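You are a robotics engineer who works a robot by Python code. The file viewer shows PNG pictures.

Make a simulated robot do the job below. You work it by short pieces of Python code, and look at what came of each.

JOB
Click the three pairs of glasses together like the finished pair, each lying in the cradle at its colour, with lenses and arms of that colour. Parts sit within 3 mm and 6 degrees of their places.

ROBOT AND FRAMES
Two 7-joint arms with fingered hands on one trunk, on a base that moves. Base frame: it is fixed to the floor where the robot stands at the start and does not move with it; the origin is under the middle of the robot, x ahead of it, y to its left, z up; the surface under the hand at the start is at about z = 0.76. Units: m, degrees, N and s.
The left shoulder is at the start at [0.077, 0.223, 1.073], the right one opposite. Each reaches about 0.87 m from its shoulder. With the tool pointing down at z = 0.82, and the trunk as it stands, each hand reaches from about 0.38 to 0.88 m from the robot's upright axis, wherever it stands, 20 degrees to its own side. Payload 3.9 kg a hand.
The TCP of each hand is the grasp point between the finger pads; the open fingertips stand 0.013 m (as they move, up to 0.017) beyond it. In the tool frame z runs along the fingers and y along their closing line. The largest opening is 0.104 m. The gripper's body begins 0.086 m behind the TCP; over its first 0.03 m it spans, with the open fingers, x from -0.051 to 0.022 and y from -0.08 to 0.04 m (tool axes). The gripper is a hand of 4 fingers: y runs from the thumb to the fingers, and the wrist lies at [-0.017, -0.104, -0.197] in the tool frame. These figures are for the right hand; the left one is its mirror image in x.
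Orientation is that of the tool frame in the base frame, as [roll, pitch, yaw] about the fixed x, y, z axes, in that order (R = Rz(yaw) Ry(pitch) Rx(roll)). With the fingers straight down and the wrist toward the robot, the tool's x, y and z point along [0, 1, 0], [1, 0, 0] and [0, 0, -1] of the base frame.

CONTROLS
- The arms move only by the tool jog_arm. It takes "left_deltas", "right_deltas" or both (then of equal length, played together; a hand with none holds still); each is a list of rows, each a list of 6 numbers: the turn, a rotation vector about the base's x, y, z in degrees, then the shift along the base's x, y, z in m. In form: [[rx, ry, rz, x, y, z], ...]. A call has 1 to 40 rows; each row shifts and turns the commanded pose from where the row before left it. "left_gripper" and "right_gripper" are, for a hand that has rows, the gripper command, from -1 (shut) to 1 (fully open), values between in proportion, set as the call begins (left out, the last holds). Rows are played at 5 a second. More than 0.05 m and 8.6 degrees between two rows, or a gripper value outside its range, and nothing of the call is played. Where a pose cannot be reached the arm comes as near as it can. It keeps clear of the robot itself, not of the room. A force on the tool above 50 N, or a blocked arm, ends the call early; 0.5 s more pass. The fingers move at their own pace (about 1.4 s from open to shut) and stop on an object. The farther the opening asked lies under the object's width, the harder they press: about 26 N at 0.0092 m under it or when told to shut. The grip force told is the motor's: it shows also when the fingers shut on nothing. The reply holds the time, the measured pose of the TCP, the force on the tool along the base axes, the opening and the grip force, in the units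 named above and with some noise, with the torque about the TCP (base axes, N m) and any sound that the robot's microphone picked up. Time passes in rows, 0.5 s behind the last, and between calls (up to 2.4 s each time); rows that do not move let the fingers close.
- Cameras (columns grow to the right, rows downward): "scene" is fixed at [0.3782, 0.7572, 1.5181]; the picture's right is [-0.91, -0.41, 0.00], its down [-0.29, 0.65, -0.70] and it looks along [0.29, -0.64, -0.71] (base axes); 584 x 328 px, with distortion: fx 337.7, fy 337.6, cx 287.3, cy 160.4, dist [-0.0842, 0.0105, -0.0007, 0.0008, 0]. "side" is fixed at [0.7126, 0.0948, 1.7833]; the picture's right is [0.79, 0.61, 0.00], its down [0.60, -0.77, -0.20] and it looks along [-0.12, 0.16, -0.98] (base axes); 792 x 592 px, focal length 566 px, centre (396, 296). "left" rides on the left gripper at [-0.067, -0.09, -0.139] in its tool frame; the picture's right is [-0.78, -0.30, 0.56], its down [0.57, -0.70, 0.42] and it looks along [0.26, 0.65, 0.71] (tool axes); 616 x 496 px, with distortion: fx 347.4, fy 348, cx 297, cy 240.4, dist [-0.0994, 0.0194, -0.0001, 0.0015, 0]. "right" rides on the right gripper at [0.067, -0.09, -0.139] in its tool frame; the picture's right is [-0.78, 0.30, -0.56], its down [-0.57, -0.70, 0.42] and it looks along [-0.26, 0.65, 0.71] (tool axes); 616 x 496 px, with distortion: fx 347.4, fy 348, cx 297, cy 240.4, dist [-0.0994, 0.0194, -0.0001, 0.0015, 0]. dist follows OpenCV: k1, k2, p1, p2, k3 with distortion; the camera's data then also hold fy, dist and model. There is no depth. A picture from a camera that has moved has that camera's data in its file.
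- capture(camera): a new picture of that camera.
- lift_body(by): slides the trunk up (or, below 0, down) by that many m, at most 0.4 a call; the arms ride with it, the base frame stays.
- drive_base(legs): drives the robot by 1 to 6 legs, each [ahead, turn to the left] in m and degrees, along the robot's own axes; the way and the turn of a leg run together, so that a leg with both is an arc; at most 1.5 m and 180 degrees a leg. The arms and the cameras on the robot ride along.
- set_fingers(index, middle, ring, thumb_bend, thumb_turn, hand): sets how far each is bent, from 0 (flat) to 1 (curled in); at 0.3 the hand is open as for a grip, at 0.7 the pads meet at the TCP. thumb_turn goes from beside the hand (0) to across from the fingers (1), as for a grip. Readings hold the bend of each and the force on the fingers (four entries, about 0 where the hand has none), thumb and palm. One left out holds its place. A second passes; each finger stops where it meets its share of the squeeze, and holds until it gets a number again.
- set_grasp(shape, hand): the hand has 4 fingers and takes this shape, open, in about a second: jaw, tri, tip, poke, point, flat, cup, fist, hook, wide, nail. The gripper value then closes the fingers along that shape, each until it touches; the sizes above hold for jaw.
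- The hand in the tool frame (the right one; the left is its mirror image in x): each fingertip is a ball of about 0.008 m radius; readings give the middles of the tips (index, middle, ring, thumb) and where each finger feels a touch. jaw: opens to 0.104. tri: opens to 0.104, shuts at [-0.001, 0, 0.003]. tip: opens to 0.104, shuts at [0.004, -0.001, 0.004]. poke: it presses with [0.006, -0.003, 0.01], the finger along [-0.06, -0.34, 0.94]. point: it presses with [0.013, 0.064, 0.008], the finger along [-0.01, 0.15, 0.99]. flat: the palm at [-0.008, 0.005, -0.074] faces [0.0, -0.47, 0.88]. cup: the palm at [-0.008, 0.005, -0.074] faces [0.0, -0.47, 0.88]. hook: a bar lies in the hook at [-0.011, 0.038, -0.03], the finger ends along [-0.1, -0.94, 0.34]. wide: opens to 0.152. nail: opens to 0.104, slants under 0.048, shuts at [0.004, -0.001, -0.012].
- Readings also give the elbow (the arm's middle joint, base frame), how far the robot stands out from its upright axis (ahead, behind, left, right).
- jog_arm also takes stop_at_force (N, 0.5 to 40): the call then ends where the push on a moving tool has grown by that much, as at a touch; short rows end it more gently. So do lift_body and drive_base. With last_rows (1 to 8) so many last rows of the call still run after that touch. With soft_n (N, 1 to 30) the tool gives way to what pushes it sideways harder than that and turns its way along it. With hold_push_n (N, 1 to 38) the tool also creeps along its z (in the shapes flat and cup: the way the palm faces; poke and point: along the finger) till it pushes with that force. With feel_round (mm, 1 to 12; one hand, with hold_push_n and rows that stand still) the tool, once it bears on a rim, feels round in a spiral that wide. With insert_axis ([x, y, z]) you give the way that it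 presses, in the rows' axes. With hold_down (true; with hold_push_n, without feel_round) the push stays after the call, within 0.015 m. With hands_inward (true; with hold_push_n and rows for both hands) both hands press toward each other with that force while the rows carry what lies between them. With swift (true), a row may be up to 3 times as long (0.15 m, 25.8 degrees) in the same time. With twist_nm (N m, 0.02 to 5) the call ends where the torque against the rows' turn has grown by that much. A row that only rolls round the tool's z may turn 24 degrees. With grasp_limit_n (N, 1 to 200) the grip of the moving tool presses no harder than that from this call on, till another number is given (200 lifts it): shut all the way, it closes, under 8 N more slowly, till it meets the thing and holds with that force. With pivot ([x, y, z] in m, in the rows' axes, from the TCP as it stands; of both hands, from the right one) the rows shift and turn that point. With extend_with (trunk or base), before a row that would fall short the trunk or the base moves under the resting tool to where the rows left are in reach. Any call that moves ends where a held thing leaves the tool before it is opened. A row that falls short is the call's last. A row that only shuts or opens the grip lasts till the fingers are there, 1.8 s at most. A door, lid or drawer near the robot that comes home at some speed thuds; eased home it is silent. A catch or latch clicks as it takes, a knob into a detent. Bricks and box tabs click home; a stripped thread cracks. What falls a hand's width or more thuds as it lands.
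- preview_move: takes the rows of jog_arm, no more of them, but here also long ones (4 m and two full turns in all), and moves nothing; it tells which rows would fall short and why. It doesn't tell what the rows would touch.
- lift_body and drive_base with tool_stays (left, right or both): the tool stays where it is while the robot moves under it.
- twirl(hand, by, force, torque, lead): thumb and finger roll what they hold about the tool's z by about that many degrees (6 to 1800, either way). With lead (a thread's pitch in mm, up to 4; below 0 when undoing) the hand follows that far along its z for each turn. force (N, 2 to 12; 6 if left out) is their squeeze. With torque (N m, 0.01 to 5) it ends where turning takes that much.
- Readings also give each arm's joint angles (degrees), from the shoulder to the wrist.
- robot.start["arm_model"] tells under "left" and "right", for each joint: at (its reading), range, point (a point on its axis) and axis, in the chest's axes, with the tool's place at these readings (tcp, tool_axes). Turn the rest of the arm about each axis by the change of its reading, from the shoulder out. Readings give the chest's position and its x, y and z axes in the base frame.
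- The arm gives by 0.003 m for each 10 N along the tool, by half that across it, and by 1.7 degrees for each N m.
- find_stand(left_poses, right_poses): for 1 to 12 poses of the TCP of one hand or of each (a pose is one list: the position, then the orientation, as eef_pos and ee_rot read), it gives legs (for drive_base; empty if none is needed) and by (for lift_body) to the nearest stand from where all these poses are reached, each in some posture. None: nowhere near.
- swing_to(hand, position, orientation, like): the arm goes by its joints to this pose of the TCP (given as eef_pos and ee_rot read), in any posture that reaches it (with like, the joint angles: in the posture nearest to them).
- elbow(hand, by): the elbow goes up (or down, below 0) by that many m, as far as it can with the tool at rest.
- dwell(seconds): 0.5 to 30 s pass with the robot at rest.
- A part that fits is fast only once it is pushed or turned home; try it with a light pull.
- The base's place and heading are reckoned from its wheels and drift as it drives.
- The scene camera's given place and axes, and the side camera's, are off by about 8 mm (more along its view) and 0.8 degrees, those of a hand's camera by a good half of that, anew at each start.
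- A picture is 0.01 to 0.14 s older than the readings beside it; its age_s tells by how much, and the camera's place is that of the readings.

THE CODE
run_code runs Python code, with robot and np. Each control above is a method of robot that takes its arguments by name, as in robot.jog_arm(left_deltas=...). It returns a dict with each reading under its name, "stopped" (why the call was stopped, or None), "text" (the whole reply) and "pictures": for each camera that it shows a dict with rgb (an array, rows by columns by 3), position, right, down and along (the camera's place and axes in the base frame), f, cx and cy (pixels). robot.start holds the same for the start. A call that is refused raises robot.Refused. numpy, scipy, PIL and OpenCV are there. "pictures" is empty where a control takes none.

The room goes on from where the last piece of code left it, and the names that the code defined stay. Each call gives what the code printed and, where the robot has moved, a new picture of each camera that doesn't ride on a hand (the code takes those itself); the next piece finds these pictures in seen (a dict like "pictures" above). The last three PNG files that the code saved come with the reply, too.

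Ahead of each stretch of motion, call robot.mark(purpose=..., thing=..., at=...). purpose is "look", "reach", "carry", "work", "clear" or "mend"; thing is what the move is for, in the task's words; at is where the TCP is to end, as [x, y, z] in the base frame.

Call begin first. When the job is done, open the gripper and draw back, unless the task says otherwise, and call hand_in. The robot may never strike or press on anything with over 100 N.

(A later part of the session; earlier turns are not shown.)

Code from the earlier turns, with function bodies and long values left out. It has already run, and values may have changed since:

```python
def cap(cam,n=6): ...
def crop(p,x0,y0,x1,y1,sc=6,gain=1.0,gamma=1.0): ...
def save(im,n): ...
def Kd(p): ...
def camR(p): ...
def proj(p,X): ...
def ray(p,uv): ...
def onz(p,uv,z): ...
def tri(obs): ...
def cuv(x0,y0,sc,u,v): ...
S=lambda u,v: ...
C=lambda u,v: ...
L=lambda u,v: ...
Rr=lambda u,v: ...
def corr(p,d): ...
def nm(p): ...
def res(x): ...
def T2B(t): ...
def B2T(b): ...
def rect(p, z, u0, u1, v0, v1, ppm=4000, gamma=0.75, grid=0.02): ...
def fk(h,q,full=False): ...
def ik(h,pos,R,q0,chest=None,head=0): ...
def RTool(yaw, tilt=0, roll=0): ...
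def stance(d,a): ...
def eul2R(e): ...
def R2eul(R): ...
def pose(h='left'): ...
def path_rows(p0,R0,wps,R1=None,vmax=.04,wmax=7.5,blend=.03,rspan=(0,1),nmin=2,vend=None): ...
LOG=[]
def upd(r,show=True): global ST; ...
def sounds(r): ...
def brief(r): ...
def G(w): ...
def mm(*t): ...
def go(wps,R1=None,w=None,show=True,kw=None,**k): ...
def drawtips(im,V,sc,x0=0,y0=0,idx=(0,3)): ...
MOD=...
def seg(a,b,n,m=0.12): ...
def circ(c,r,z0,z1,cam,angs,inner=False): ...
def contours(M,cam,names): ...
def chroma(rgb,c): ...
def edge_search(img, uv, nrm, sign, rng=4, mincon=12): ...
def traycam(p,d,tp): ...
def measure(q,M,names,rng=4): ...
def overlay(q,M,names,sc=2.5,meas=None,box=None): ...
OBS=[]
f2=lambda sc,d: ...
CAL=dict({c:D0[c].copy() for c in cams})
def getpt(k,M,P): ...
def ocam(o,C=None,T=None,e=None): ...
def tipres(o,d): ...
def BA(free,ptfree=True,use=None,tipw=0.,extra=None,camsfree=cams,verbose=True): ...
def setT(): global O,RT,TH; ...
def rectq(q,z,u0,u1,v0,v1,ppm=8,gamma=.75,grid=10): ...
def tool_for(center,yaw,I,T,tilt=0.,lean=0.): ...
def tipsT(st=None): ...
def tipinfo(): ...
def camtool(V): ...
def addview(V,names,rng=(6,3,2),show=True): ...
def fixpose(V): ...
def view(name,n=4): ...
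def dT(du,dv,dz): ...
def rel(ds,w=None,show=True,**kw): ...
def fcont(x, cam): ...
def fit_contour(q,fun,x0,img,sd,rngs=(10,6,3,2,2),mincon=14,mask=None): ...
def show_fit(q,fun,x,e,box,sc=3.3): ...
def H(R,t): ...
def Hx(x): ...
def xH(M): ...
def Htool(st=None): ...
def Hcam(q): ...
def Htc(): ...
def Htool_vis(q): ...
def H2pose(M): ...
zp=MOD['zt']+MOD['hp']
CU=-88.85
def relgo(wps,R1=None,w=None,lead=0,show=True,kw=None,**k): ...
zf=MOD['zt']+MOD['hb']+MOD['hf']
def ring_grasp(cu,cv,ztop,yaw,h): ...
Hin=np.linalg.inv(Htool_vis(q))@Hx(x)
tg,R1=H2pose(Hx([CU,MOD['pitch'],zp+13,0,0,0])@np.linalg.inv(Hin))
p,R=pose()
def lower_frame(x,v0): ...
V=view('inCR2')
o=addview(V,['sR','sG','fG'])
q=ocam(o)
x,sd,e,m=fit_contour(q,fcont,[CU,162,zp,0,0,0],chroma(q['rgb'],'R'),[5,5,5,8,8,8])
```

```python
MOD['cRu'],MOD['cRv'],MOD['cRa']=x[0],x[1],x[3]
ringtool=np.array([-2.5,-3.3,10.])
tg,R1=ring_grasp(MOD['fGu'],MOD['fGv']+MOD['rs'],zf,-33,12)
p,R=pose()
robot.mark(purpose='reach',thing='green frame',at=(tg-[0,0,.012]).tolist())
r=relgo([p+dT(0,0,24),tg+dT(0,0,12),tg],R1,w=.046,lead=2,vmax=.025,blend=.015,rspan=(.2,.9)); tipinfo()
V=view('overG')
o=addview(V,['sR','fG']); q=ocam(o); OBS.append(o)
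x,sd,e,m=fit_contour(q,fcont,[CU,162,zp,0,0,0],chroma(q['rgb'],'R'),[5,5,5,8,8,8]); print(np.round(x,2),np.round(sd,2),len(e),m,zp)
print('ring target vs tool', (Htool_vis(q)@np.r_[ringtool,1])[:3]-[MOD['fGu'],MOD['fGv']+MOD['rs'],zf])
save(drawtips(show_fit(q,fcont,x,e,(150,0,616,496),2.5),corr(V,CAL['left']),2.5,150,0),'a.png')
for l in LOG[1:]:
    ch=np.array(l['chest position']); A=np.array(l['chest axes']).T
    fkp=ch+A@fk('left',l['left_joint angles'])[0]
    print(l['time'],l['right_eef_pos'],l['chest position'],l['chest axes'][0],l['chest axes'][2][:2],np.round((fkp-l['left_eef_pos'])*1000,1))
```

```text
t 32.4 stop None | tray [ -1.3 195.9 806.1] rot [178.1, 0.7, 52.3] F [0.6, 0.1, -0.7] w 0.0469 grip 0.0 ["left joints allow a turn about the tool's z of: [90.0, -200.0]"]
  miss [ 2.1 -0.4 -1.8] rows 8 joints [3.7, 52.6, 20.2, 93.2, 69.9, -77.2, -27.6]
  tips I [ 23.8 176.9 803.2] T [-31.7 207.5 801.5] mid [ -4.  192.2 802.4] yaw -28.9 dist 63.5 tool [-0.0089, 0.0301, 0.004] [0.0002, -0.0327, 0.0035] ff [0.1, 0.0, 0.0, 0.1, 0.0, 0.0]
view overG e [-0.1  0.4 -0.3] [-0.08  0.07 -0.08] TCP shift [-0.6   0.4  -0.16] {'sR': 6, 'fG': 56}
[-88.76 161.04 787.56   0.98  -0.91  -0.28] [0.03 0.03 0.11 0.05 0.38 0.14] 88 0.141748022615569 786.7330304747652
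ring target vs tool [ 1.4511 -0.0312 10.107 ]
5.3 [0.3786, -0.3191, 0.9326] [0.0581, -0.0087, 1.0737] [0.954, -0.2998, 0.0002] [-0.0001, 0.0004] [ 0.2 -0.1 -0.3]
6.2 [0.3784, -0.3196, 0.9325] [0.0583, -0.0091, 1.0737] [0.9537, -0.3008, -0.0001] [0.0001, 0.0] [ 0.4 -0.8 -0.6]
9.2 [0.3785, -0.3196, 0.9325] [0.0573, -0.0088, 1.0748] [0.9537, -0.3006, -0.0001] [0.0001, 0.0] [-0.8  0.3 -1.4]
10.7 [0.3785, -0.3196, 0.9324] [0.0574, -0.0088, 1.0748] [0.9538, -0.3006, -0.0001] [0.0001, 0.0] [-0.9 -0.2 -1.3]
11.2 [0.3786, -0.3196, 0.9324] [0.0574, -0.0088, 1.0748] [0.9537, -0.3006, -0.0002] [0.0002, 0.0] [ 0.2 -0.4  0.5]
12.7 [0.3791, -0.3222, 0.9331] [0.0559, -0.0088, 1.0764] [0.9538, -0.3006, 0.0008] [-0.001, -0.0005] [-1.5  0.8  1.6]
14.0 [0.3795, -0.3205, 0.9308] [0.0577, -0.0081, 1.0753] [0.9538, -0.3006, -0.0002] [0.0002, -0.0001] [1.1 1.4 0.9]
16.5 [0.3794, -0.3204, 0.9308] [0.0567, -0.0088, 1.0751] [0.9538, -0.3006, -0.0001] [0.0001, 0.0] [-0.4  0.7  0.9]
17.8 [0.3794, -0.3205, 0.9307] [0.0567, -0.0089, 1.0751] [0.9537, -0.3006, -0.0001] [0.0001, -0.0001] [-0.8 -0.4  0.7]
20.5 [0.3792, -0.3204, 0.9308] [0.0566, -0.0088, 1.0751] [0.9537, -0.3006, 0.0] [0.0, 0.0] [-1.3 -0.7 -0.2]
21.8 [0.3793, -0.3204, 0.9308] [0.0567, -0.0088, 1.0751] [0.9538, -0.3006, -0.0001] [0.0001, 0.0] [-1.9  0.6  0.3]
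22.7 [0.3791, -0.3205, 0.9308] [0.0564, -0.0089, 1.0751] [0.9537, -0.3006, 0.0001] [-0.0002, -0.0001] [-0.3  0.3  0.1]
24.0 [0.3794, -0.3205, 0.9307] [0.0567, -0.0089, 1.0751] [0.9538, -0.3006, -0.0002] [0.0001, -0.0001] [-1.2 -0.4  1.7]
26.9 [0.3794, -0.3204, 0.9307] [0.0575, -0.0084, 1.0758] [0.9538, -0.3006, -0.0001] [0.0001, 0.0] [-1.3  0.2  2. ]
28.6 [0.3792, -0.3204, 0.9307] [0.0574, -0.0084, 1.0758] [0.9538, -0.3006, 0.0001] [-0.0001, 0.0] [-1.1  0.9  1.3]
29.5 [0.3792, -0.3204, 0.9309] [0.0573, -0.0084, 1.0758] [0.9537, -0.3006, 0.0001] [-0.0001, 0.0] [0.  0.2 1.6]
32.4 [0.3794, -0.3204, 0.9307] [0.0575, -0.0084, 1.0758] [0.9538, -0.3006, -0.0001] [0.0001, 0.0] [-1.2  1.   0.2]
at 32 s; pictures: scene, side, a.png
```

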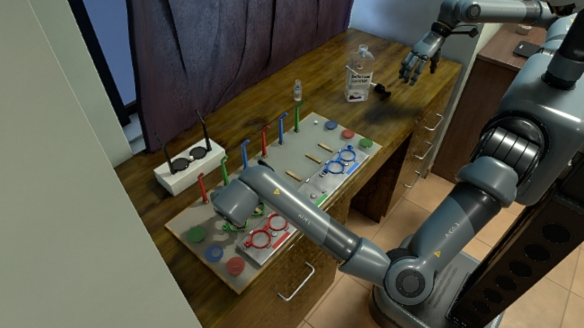

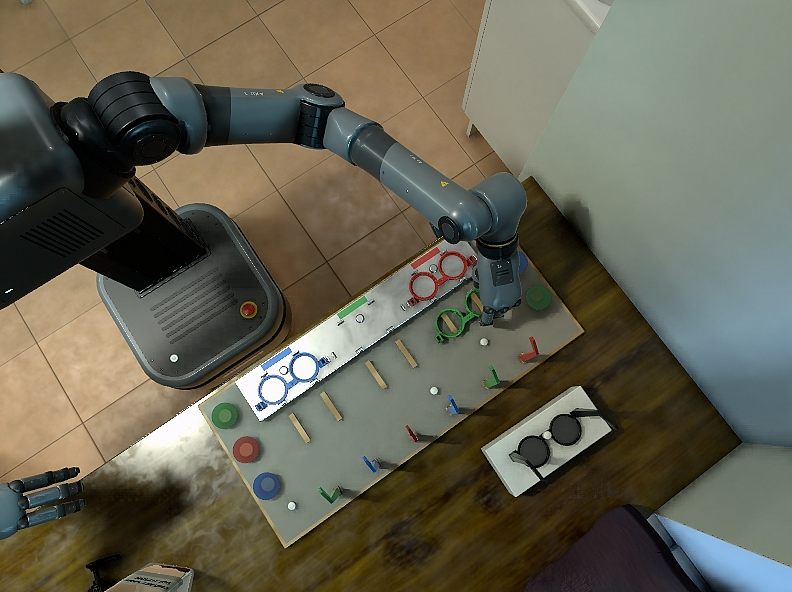

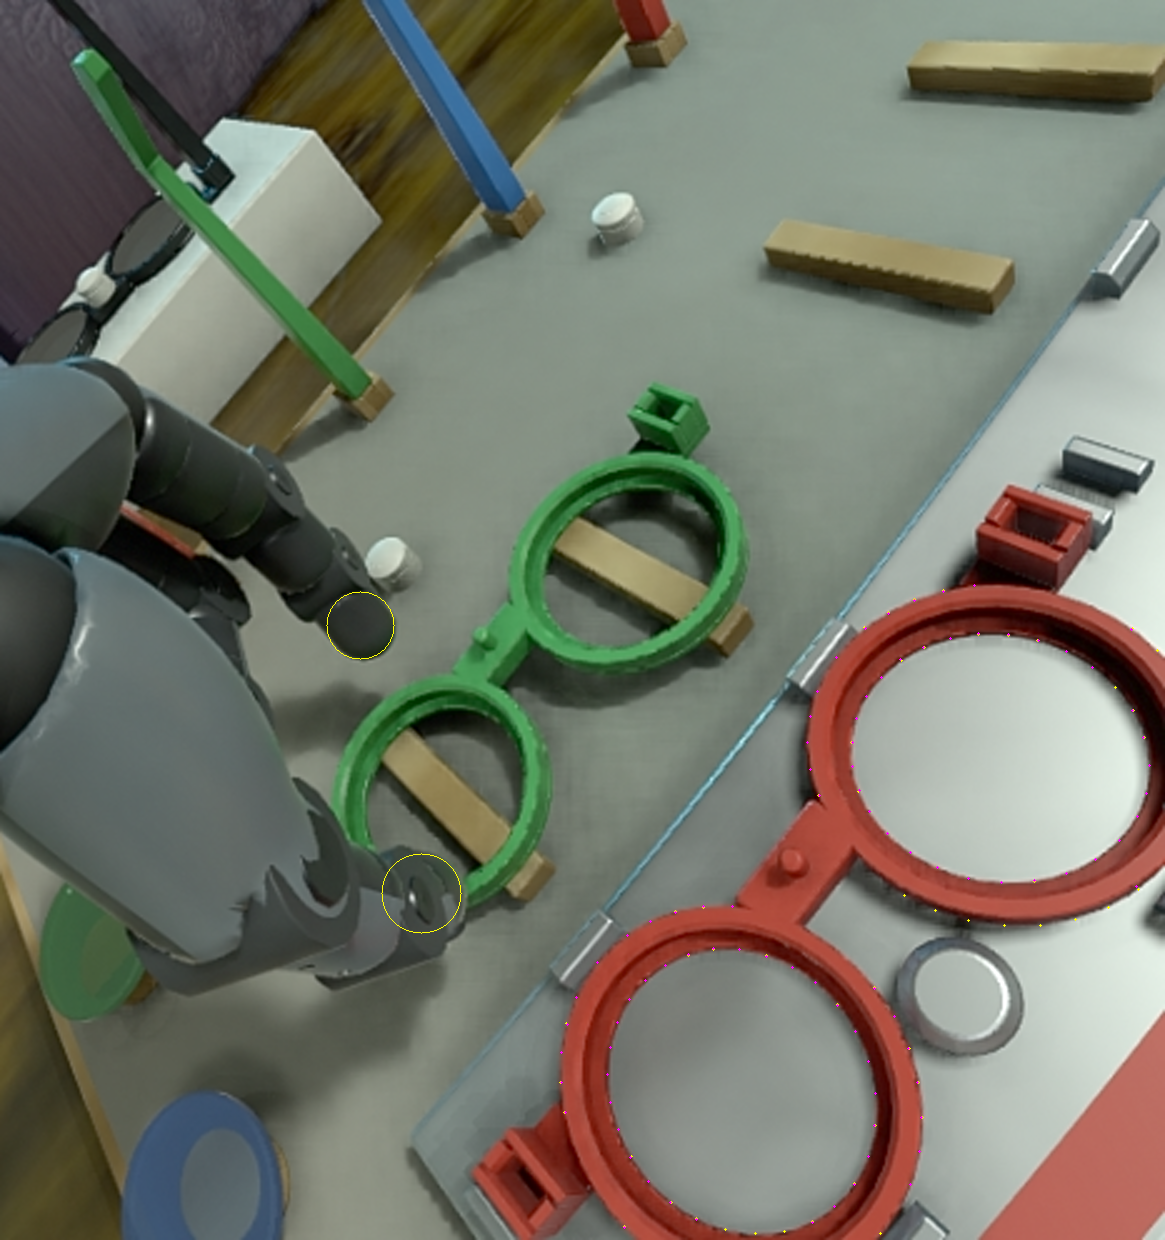

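```python
MOD['cRu'],MOD['cRv'],MOD['cRa']=x[0],x[1],x[3]
r=rel([(-1.4,0,-3.5),(0,0,-3.5),(0,0,-2.2),(0,0,-1.2),(0,0,-.5)],stop_at_force=2.5); tipinfo()
r=rel([(0,0,0),(0,0,0)],w=0,grasp_limit_n=14); tipinfo(); print(r.get('left_touch'))
robot.mark(purpose='carry',thing='green frame',at=mm(-84,33,802).tolist())
r=rel([(0,0,4),(0,0,9),(0,0,10),(0,0,5)]); tipinfo(); print(r.get('left_touch'))
V=view('liftG')
o=addview(V,['sR','cR','sG']); q=ocam(o)
x,sd,e,m=fit_contour(q,fcont,xH(Htool_vis(q)@Hin),chroma(q['rgb'],'G'),[5,5,5,8,8,8],rngs=(14,10,6,3,2,2)); print(np.round(x,2),np.round(sd,2),len(e),m)
save(show_fit(q,fcont,x,e,(220,100,520,420),3),'a.png')
```

```text
t 33.6 stop None | tray [ -3.1 196.8 796.3] rot [178.1, 0.7, 52.3] F [-0.1, 0.1, 0.2] w 0.0469 grip 0.0 ["left joints allow a turn about the tool's z of: [90.0, -210.0]"]
  tips I [ 22.1 177.8 793.4] T [-33.5 208.4 791.7] mid [ -5.7 193.1 792.6] yaw -28.9 dist 63.5 tool [-0.0089, 0.0301, 0.004] [0.0002, -0.0327, 0.0035] ff [0.0, 0.1, 0.1, 0.0, 0.1, 0.0]
t 36.1 stop None | tray [ -3.1 196.9 796.3] rot [178.1, 0.7, 52.3] F [0.1, 0.3, 0.4] w 0.0 grip 14.1 ["left joints allow a turn about the tool's z of: [90.0, -210.0]"]
  tips I [ -3.6 188.8 792.6] T [ -9.  200.9 793.1] mid [ -6.3 194.9 792.9] yaw -65.9 dist 13.3 tool [-0.0077, 0.0022, 0.0039] [0.0017, -0.0071, 0.0029] ff [0.0, 0.0, 0.0, 0.1, 0.0, 0.1]
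None
t 38.2 stop None | tray [ -3.5 196.6 823.3] rot [178.1, 0.7, 52.3] F [1.1, 0.5, -0.1] w 0.0 grip 13.9 ["left joints allow a turn about the tool's z of: [90.0, -120.0]"]
  tips I [ -4.1 188.5 819.6] T [ -7.3 200.9 820.3] mid [ -5.7 194.7 819.9] yaw -75.1 dist 12.8 tool [-0.0077, 0.0022, 0.0039] [0.0027, -0.0052, 0.0028] ff [0.0, 0.1, 0.1, 0.0, 0.1, 0.0]
None
view liftG e [ 0.4 -0.4  0.7] [-0.   -0.02  0.01] TCP shift [ 0.48 -0.5  -0.52] {'sR': 8, 'cR': 60}
[  4.37 156.82 778.11 -12.99  -0.78  -0.05] [0.19 0.06 0.29 0.21 0.27 0.37] 89 0.20935161717451659
at 38 s; pictures: scene, side, a.png
```

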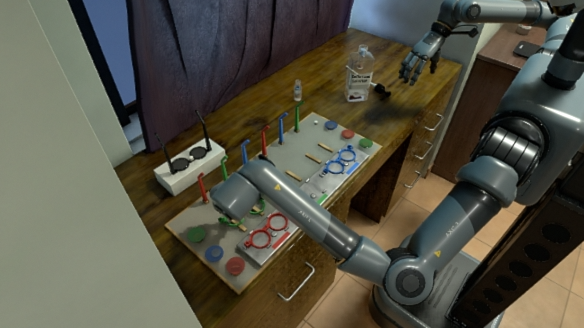

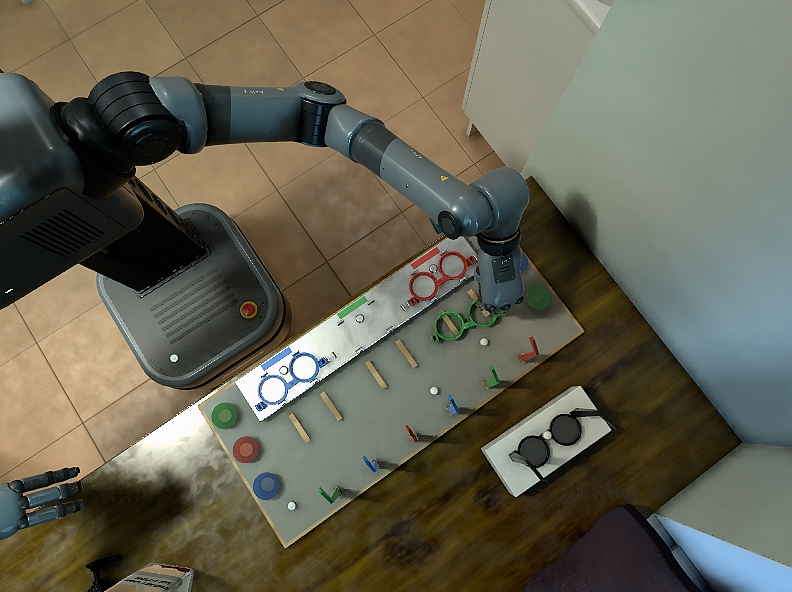

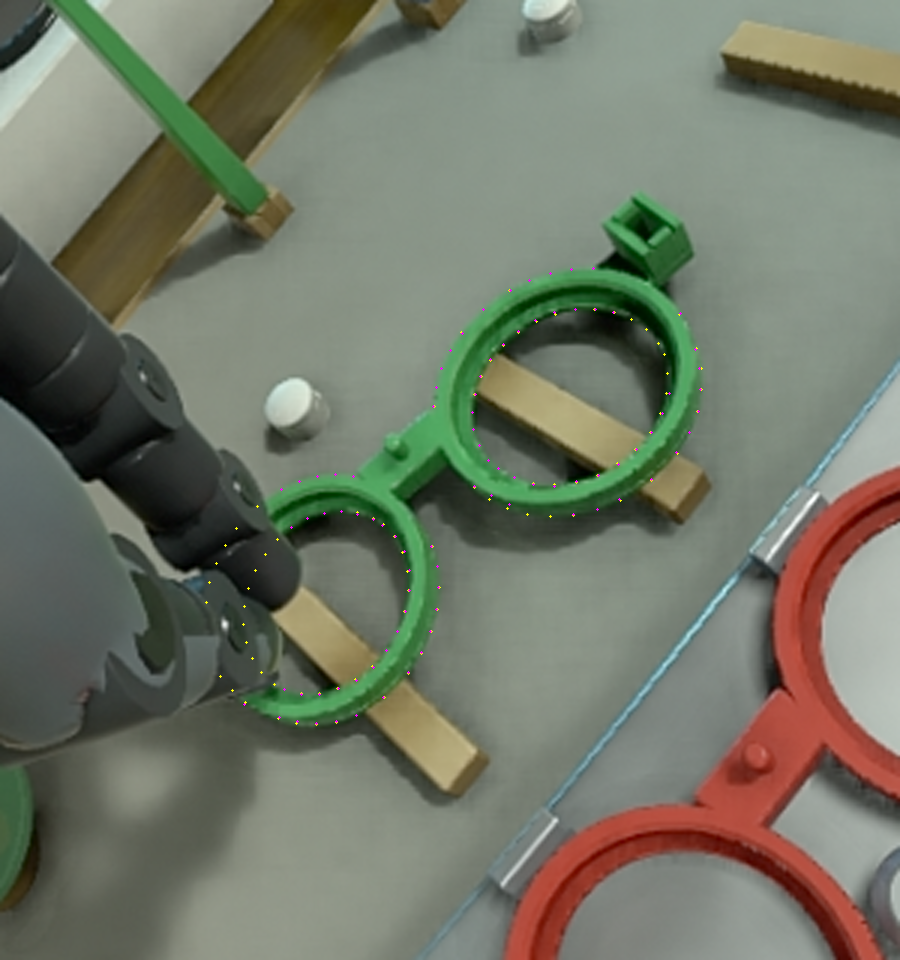

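```python
xg=x.copy(); MOD['fGu'],MOD['fGv'],MOD['fGa']=MOD['fGu'],MOD['fGv'],MOD['fGa']
rc=(Hx(xg)@np.array([0,MOD['rs'],MOD['hf'],1]))[:3]; print(rc)
I58,T58=(-0.0100,0.0355,0.0042),(0.0001,-0.0378,0.003)
ringtool=np.array([-3.,-2.5,10.])
tg,R1=ring_grasp(rc[0],rc[1],zf,xg[3]+20,12)
robot.mark(purpose='mend',thing='green frame',at=(tg-[0,0,.016]).tolist())
r=relgo([tg+dT(0,0,6),tg],R1,w=.058,vmax=.025,blend=.015,rspan=(0,.9)); tipinfo()
V=view('overG2')
o=addview(V,['sR','cR','sG','lLG','lLB']); q=ocam(o)
x,sd,e,m=fit_contour(q,fcont,xg,chroma(q['rgb'],'G'),[5,5,5,8,8,8]); print(np.round(x,2),np.round(sd,2),len(e),m,zp)
rc=(Hx(x)@np.array([0,MOD['rs'],MOD['hf'],1]))[:3]
print('ring target vs tool', rc,(Htool_vis(q)@np.r_[ringtool,1])[:3]-rc)
save(drawtips(show_fit(q,fcont,x,e,(150,0,616,496),2.5),corr(V,CAL['left']),2.5,150,0),'a.png')
```

```text
[ 11.689  188.949  784.5764]
t 40.4 stop None | tray [ 12.9 191.6 809.5] rot [177.8, 0.2, 92.5] F [0.0, 0.5, 0.2] w 0.0596 grip 0.0 ["left joints allow a turn about the tool's z of: [130.0, -160.0]"]
  miss [ 0.2 -1.   1.7] rows 9 joints [1.9, 46.5, 13.6, 104.3, 34.6, -74.7, 21.2]
  tips I [ 51.1 193.5 806.5] T [-22.2 178.8 804.2] mid [ 14.4 186.2 805.4] yaw 11.4 dist 74.8 tool [-0.0109, 0.0365, 0.0044] [-0.0003, -0.0375, 0.0039] ff [0.0, 0.0, 0.1, 0.0, 0.1, 0.1]
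view overG2 e [-1.7 -0.4 -0.1] [-0.13  0.18 -0.26] TCP shift [-0.12  0.81  0.67] {'cR': 21, 'lLB': 20}
[  4.39 156.63 779.27 -12.72  -0.74  -0.02] [0.07 0.05 0.18 0.07 0.31 0.15] 100 0.15024816011841305 786.7330304747652
ring target vs tool [ 11.5659 188.7941 785.7515] [ 0.2307 -0.0422 14.3586]
at 40 s; pictures: scene, side, a.png
```

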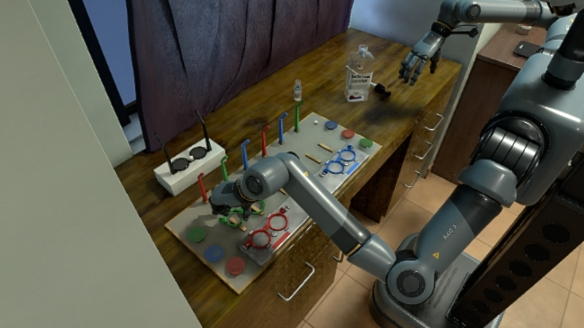

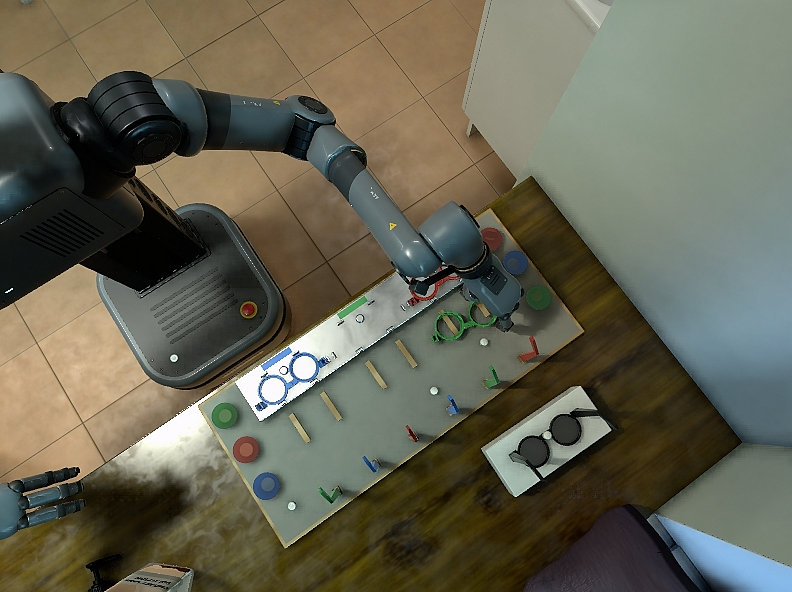

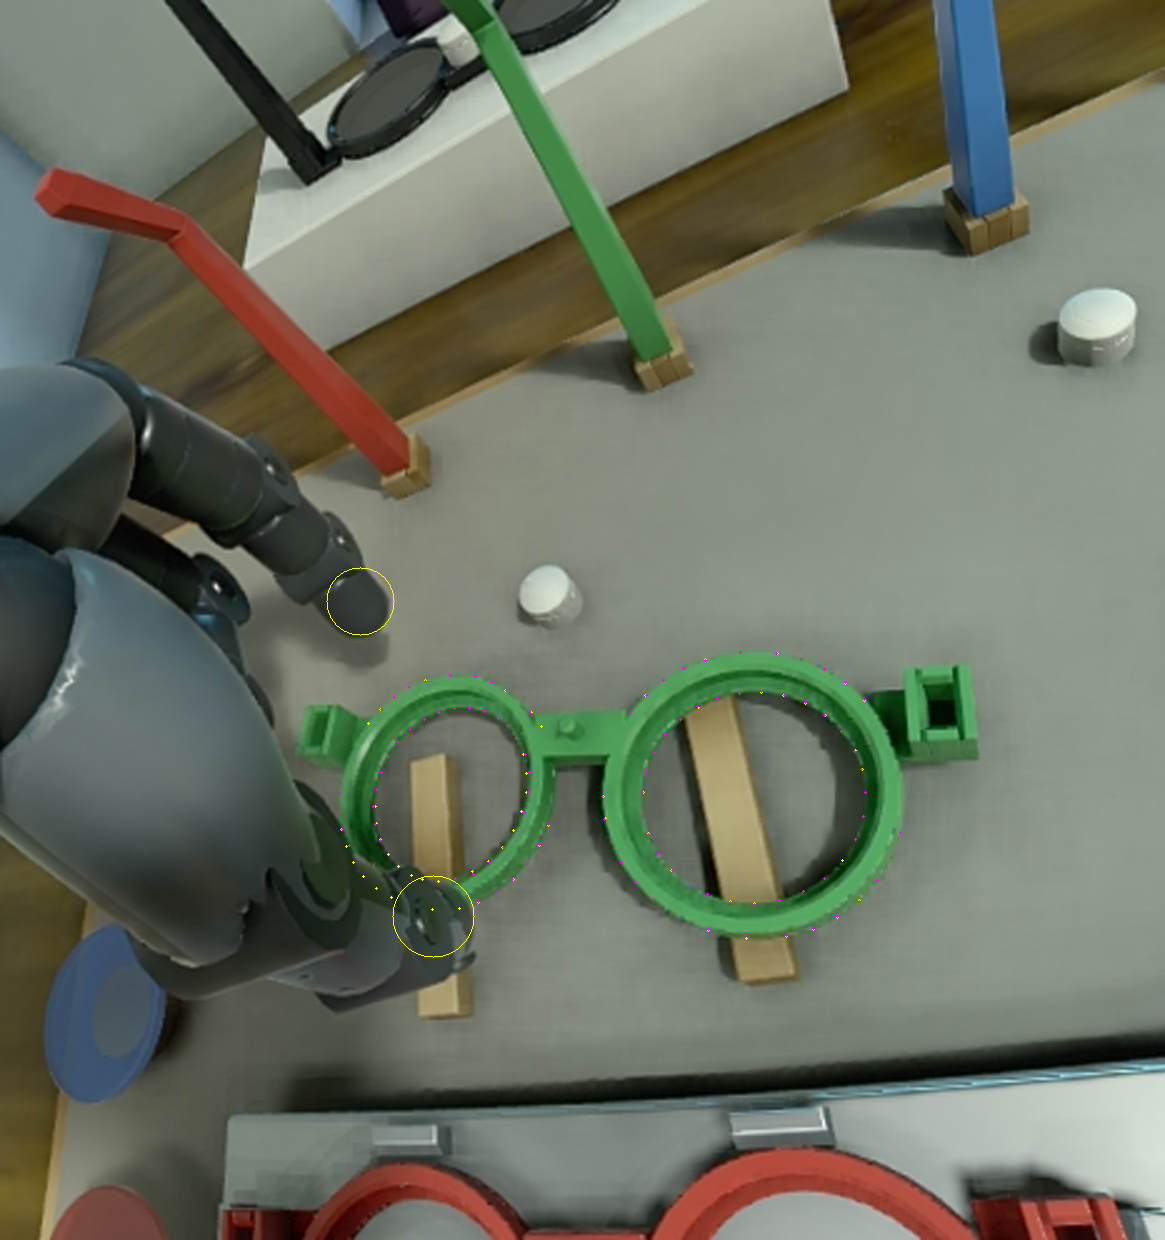

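```python
def turnrows(ds,rv,n=None):
    n=n or len(ds); return [list(np.array(rv)/n if i<n else np.zeros(3))+dT(*d).tolist() for i,d in enumerate(ds)]
p,R=pose(); xt=R[:,0]
# turning about the tool's x: lower the index (tool +y toward +z)
rv=xt*1.9
r=upd(robot.jog_arm(left_deltas=turnrows([(0,0,-4),(0,0,-5),(0,0,-4),(0,0,-2.4),(0,0,-1)],rv,3),stop_at_force=3)); tipinfo()
r=rel([(0,0,0),(0,0,0)],w=0,grasp_limit_n=14); tipinfo(); print(r.get('left_touch'))
V=view('gripG2')
o=addview(V,['cR','lLG','lLB']); q=ocam(o)
x,sd,e,m=fit_contour(q,fcont,x,chroma(q['rgb'],'G'),[5,5,5,8,8,8]); print(np.round(x,2),np.round(sd,2),len(e),m,zp)
save(drawtips(show_fit(q,fcont,x,e,(200,170,616,460),3.5),corr(V,CAL['left']),3.5,200,170),'a.png')
```

```text
t 41.7 stop None | tray [ 12.8 193.3 792.4] rot [179.8, 0.5, 92.4] F [0.4, 0.3, 0.2] w 0.0596 grip 0.1 ["left joints allow a turn about the tool's z of: [110.0, -150.0]"]
  tips I [ 50.8 195.1 788.2] T [-22.5 180.5 788.4] mid [ 14.2 187.8 788.3] yaw 11.3 dist 74.8 tool [-0.0109, 0.0365, 0.0044] [-0.0003, -0.0375, 0.0039] ff [0.0, 0.0, 0.1, 0.0, 0.0, 0.0]
t 43.2 stop None | tray [ 13.8 192.7 794.7] rot [179.6, 0.5, 92.5] F [2.6, -0.8, 5.5] w 0.0335 grip 13.8 ["left joints allow a turn about the tool's z of: [110.0, -150.0]"]
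  tips I [ 34.8 190.7 791.2] T [-15.6 182.  790.8] mid [  9.6 186.3 791. ] yaw 9.8 dist 51.1 tool [-0.0089, 0.0191, 0.0037] [-0.0002, -0.0313, 0.0037] ff [3.3, 0.1, 0.0, 0.0, 2.3, 0.0]
[[-0.0076, 0.0204, 0.0121], None, None, [-0.0004, -0.0308, 0.0099]]
view gripG2 e [-0.6  0.   0.8] [-0.14  0.2  -0.39] TCP shift [-0.06  0.26 -0.82] {'cR': 17, 'lLB': 24}
[  2.03 155.72 780.85 -12.78   3.87  -3.29] [0.07 0.05 0.17 0.09 0.28 0.14] 86 0.14258148403368232 786.7330304747652
at 43 s; pictures: scene, side, a.png
```

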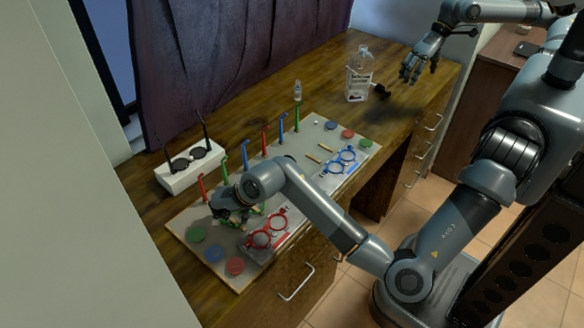

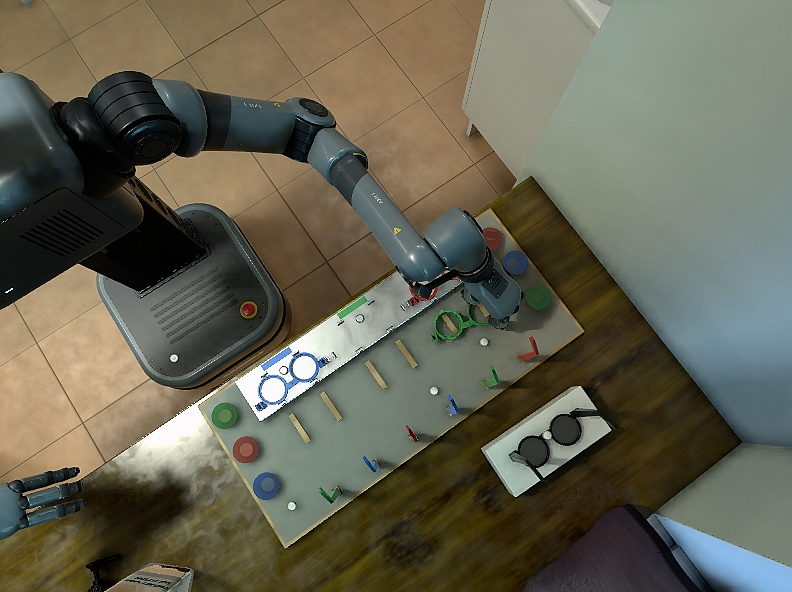

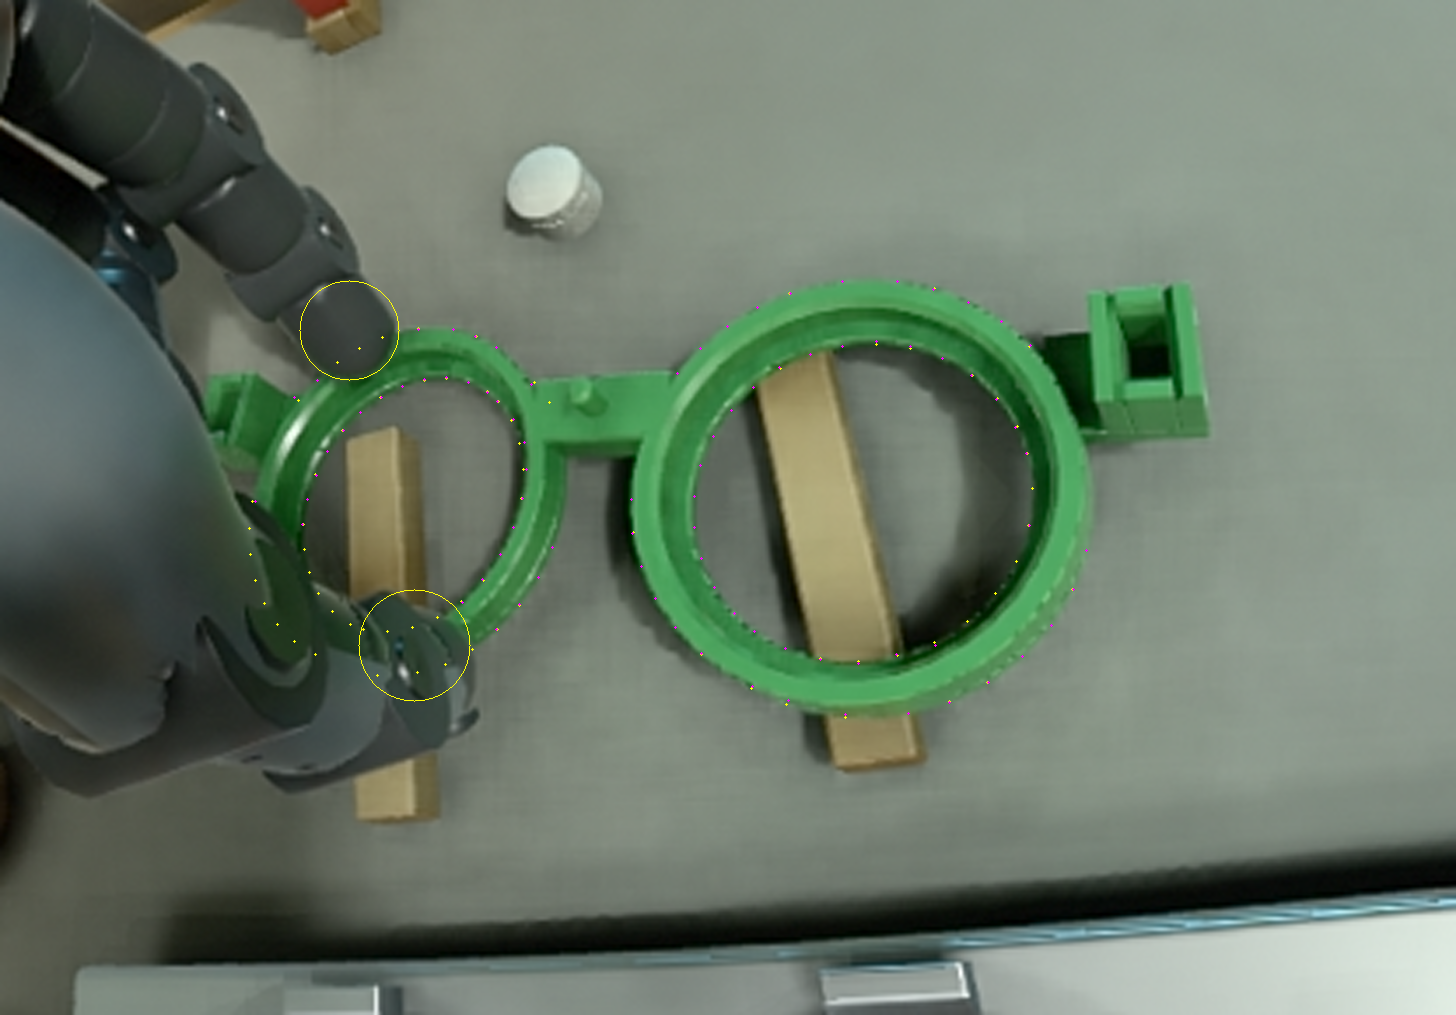

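```python
r=upd(robot.dwell(seconds=0.6)); tipinfo(); print(r.get('left_touch'))
```

```text
t 43.8 stop None | tray [ 14.1 191.6 793.5] rot [179.6, 0.5, 92.5] F [-0.1, -0.8, 3.6] w 0.0274 grip 13.9 []
  tips I [ 33.1 190.  789.1] T [-13.5 182.5 789.1] mid [  9.8 186.3 789.1] yaw 9.2 dist 47.2 tool [-0.0078, 0.0173, 0.0046] [0.0007, -0.0291, 0.0042] ff [11.3, 0.0, 0.1, 0.0, 18.2, 0.0]
[[-0.0043, 0.0175, 0.0131], None, None, [0.004, -0.032, 0.0115]]
at 44 s; pictures: scene, side
```

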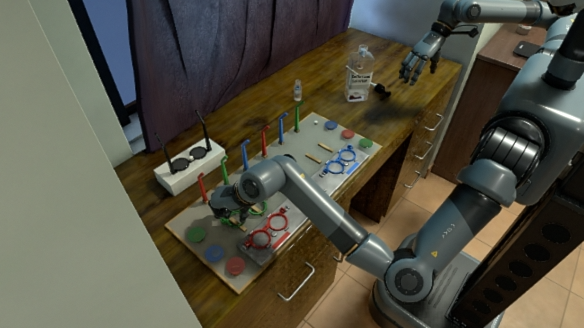

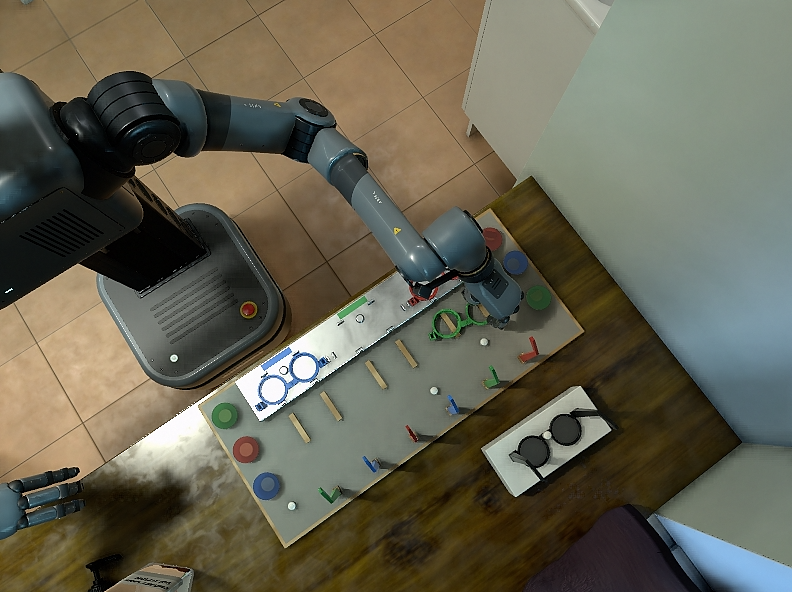

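```python
robot.mark(purpose='carry',thing='green frame',at=mm(-84,33,802).tolist())
r=rel([(0,0,4),(0,0,9),(0,0,10),(0,0,6)]); tipinfo(); print(r.get('left_touch'))
V=view('liftG2')
o=addview(V,['cR','lLG','lLB','sR']); q=ocam(o)
x0=x.copy(); x0[2]+=27
x,sd,e,m=fit_contour(q,fcont,x0,chroma(q['rgb'],'G'),[5,5,5,8,8,8],rngs=(16,10,6,3,2,2)); print(np.round(x,2),np.round(sd,2),len(e),m,zp)
save(drawtips(show_fit(q,fcont,x,e,(200,170,616,460),3.5),corr(V,CAL['left']),3.5,200,170),'a.png')
```

```text
t 45.0 stop None | tray [ 14.3 191.1 821. ] rot [179.7, 0.5, 92.5] F [0.3, -0.3, 0.4] w 0.0271 grip 14.0 ["left joints allow a turn about the tool's z of: [120.0, -80.0]"]
  tips I [ 33.2 189.6 816.6] T [-13.4 182.  816.6] mid [  9.9 185.8 816.6] yaw 9.2 dist 47.2 tool [-0.0078, 0.0173, 0.0046] [0.0007, -0.0291, 0.0042] ff [10.3, 0.0, 0.0, 0.1, 13.2, 0.1]
[[-0.0042, 0.0173, 0.0133], None, None, [0.0037, -0.0329, 0.0119]]
view liftG2 e [-1.7 -0.7  0.2] [-0.1   0.02 -0.25] TCP shift [0.45 1.22 0.95] {'cR': 20, 'lLB': 19}
[ -1.23 155.13 804.74 -13.68   1.34   1.32] [0.06 0.05 0.17 0.08 0.36 0.15] 84 0.12369621644616591 786.7330304747652
at 45 s; pictures: scene, side, a.png
```

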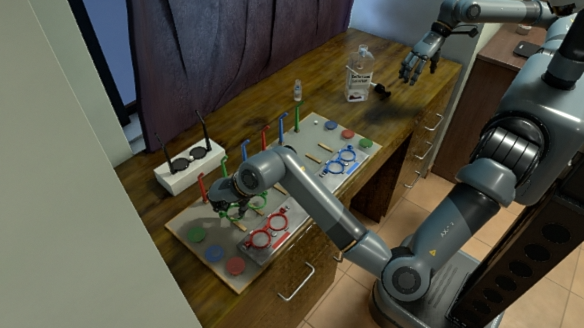

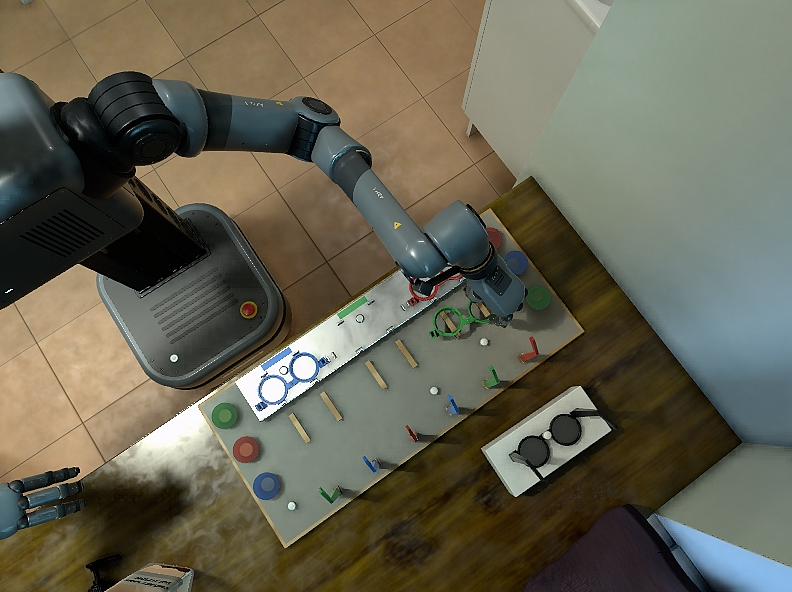

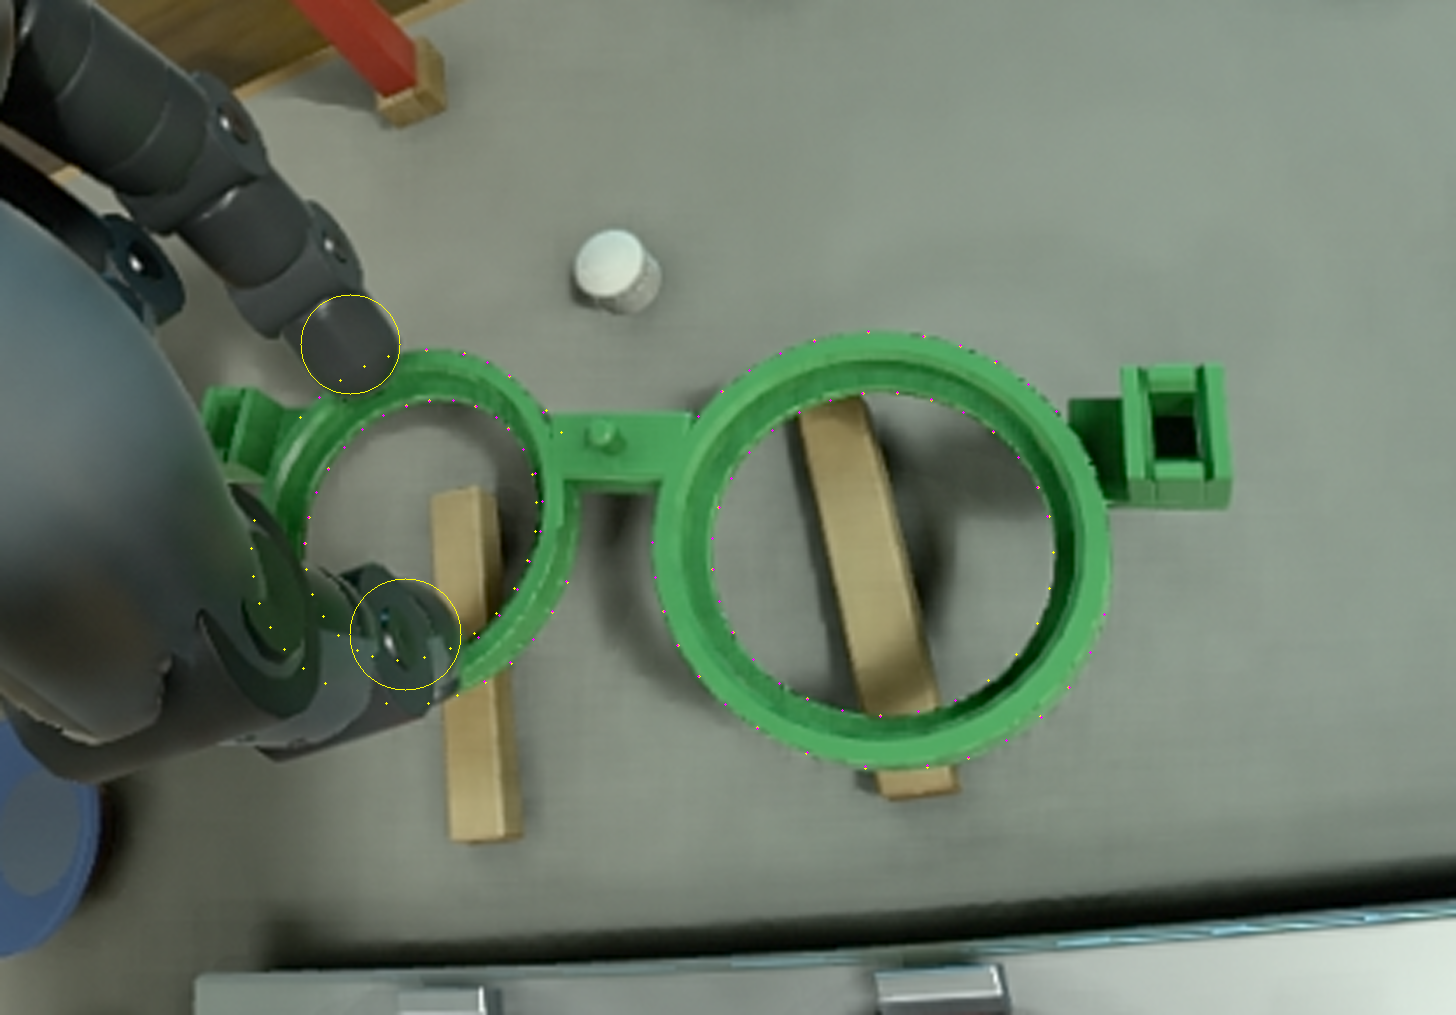

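```python
Hin=np.linalg.inv(Htool_vis(q))@Hx(x); print((Hin@np.array([0,MOD['rs'],MOD['hf'],1]))[:3])
tg,R1=H2pose(Hx([CU,0,zp+12,0,0,0])@np.linalg.inv(Hin))
p,R=pose(); wps=[p+dT(-12,-35,12),tg+dT(6,8,17),tg]
print(robot.preview_move(left_deltas=path_rows(p,R,wps,R1,vmax=.033,rspan=(.05,.85)))['text'])
robot.mark(purpose='carry',thing='green frame',at=(tg-[0,0,.012]).tolist())
r=relgo(wps,R1,vmax=.033,rspan=(.05,.85)); tipinfo()
V=view('overCG'); o=addview(V,['sG','sR','cR','cB']); q=ocam(o)
x,sd,e,m=fit_contour(q,fcont,xH(Htool_vis(q)@Hin),chroma(q['rgb'],'G'),[5,5,5,8,8,8]); print(np.round(x,2),np.round(sd,2),len(e),m)
save(show_fit(q,fcont,x,e,(150,0,616,496),3),'a.png')
```

```text
[-2.2699 -9.4337  9.9549]
every row is in reach
left fingertips at the last pose, as now bent (base frame): [[0.615, 0.216, 0.812], [0.589, 0.23, 0.872], [0.582, 0.248, 0.878], [0.568, 0.211, 0.812]]
t 46.9 stop None | tray [-83.5  40.  814.9] rot [179.5, 2.5, 106.3] F [-0.2, -0.6, 0.6] w 0.0271 grip 14.3 ["left joints allow a turn about the tool's z of: [250.0, -30.0]"]
  miss [-0.9 -0.4 -0.3] rows 8 joints [-11.2, 36.5, 2.6, 136.9, 12.3, -93.5, 50.5]
  tips I [-64.6  42.8 810.8] T [-108.1   24.4  810.4] mid [-86.4  33.6 810.6] yaw 23.0 dist 47.2 tool [-0.0078, 0.0173, 0.0046] [0.0007, -0.0291, 0.0042] ff [10.3, 0.0, 0.0, 0.1, 11.9, 0.0]
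view overCG e [-1.9  0.4  1. ] [-0.06 -0.11  0.08] TCP shift [-0.56  2.54  0.24] {'sG': 24, 'sR': 24, 'cR': 9}
[-90.46   2.29 797.99  -0.26  -0.25   0.61] [0.06 0.05 0.17 0.09 0.38 0.18] 87 0.1479643132893539
at 47 s; pictures: scene, side, a.png
```

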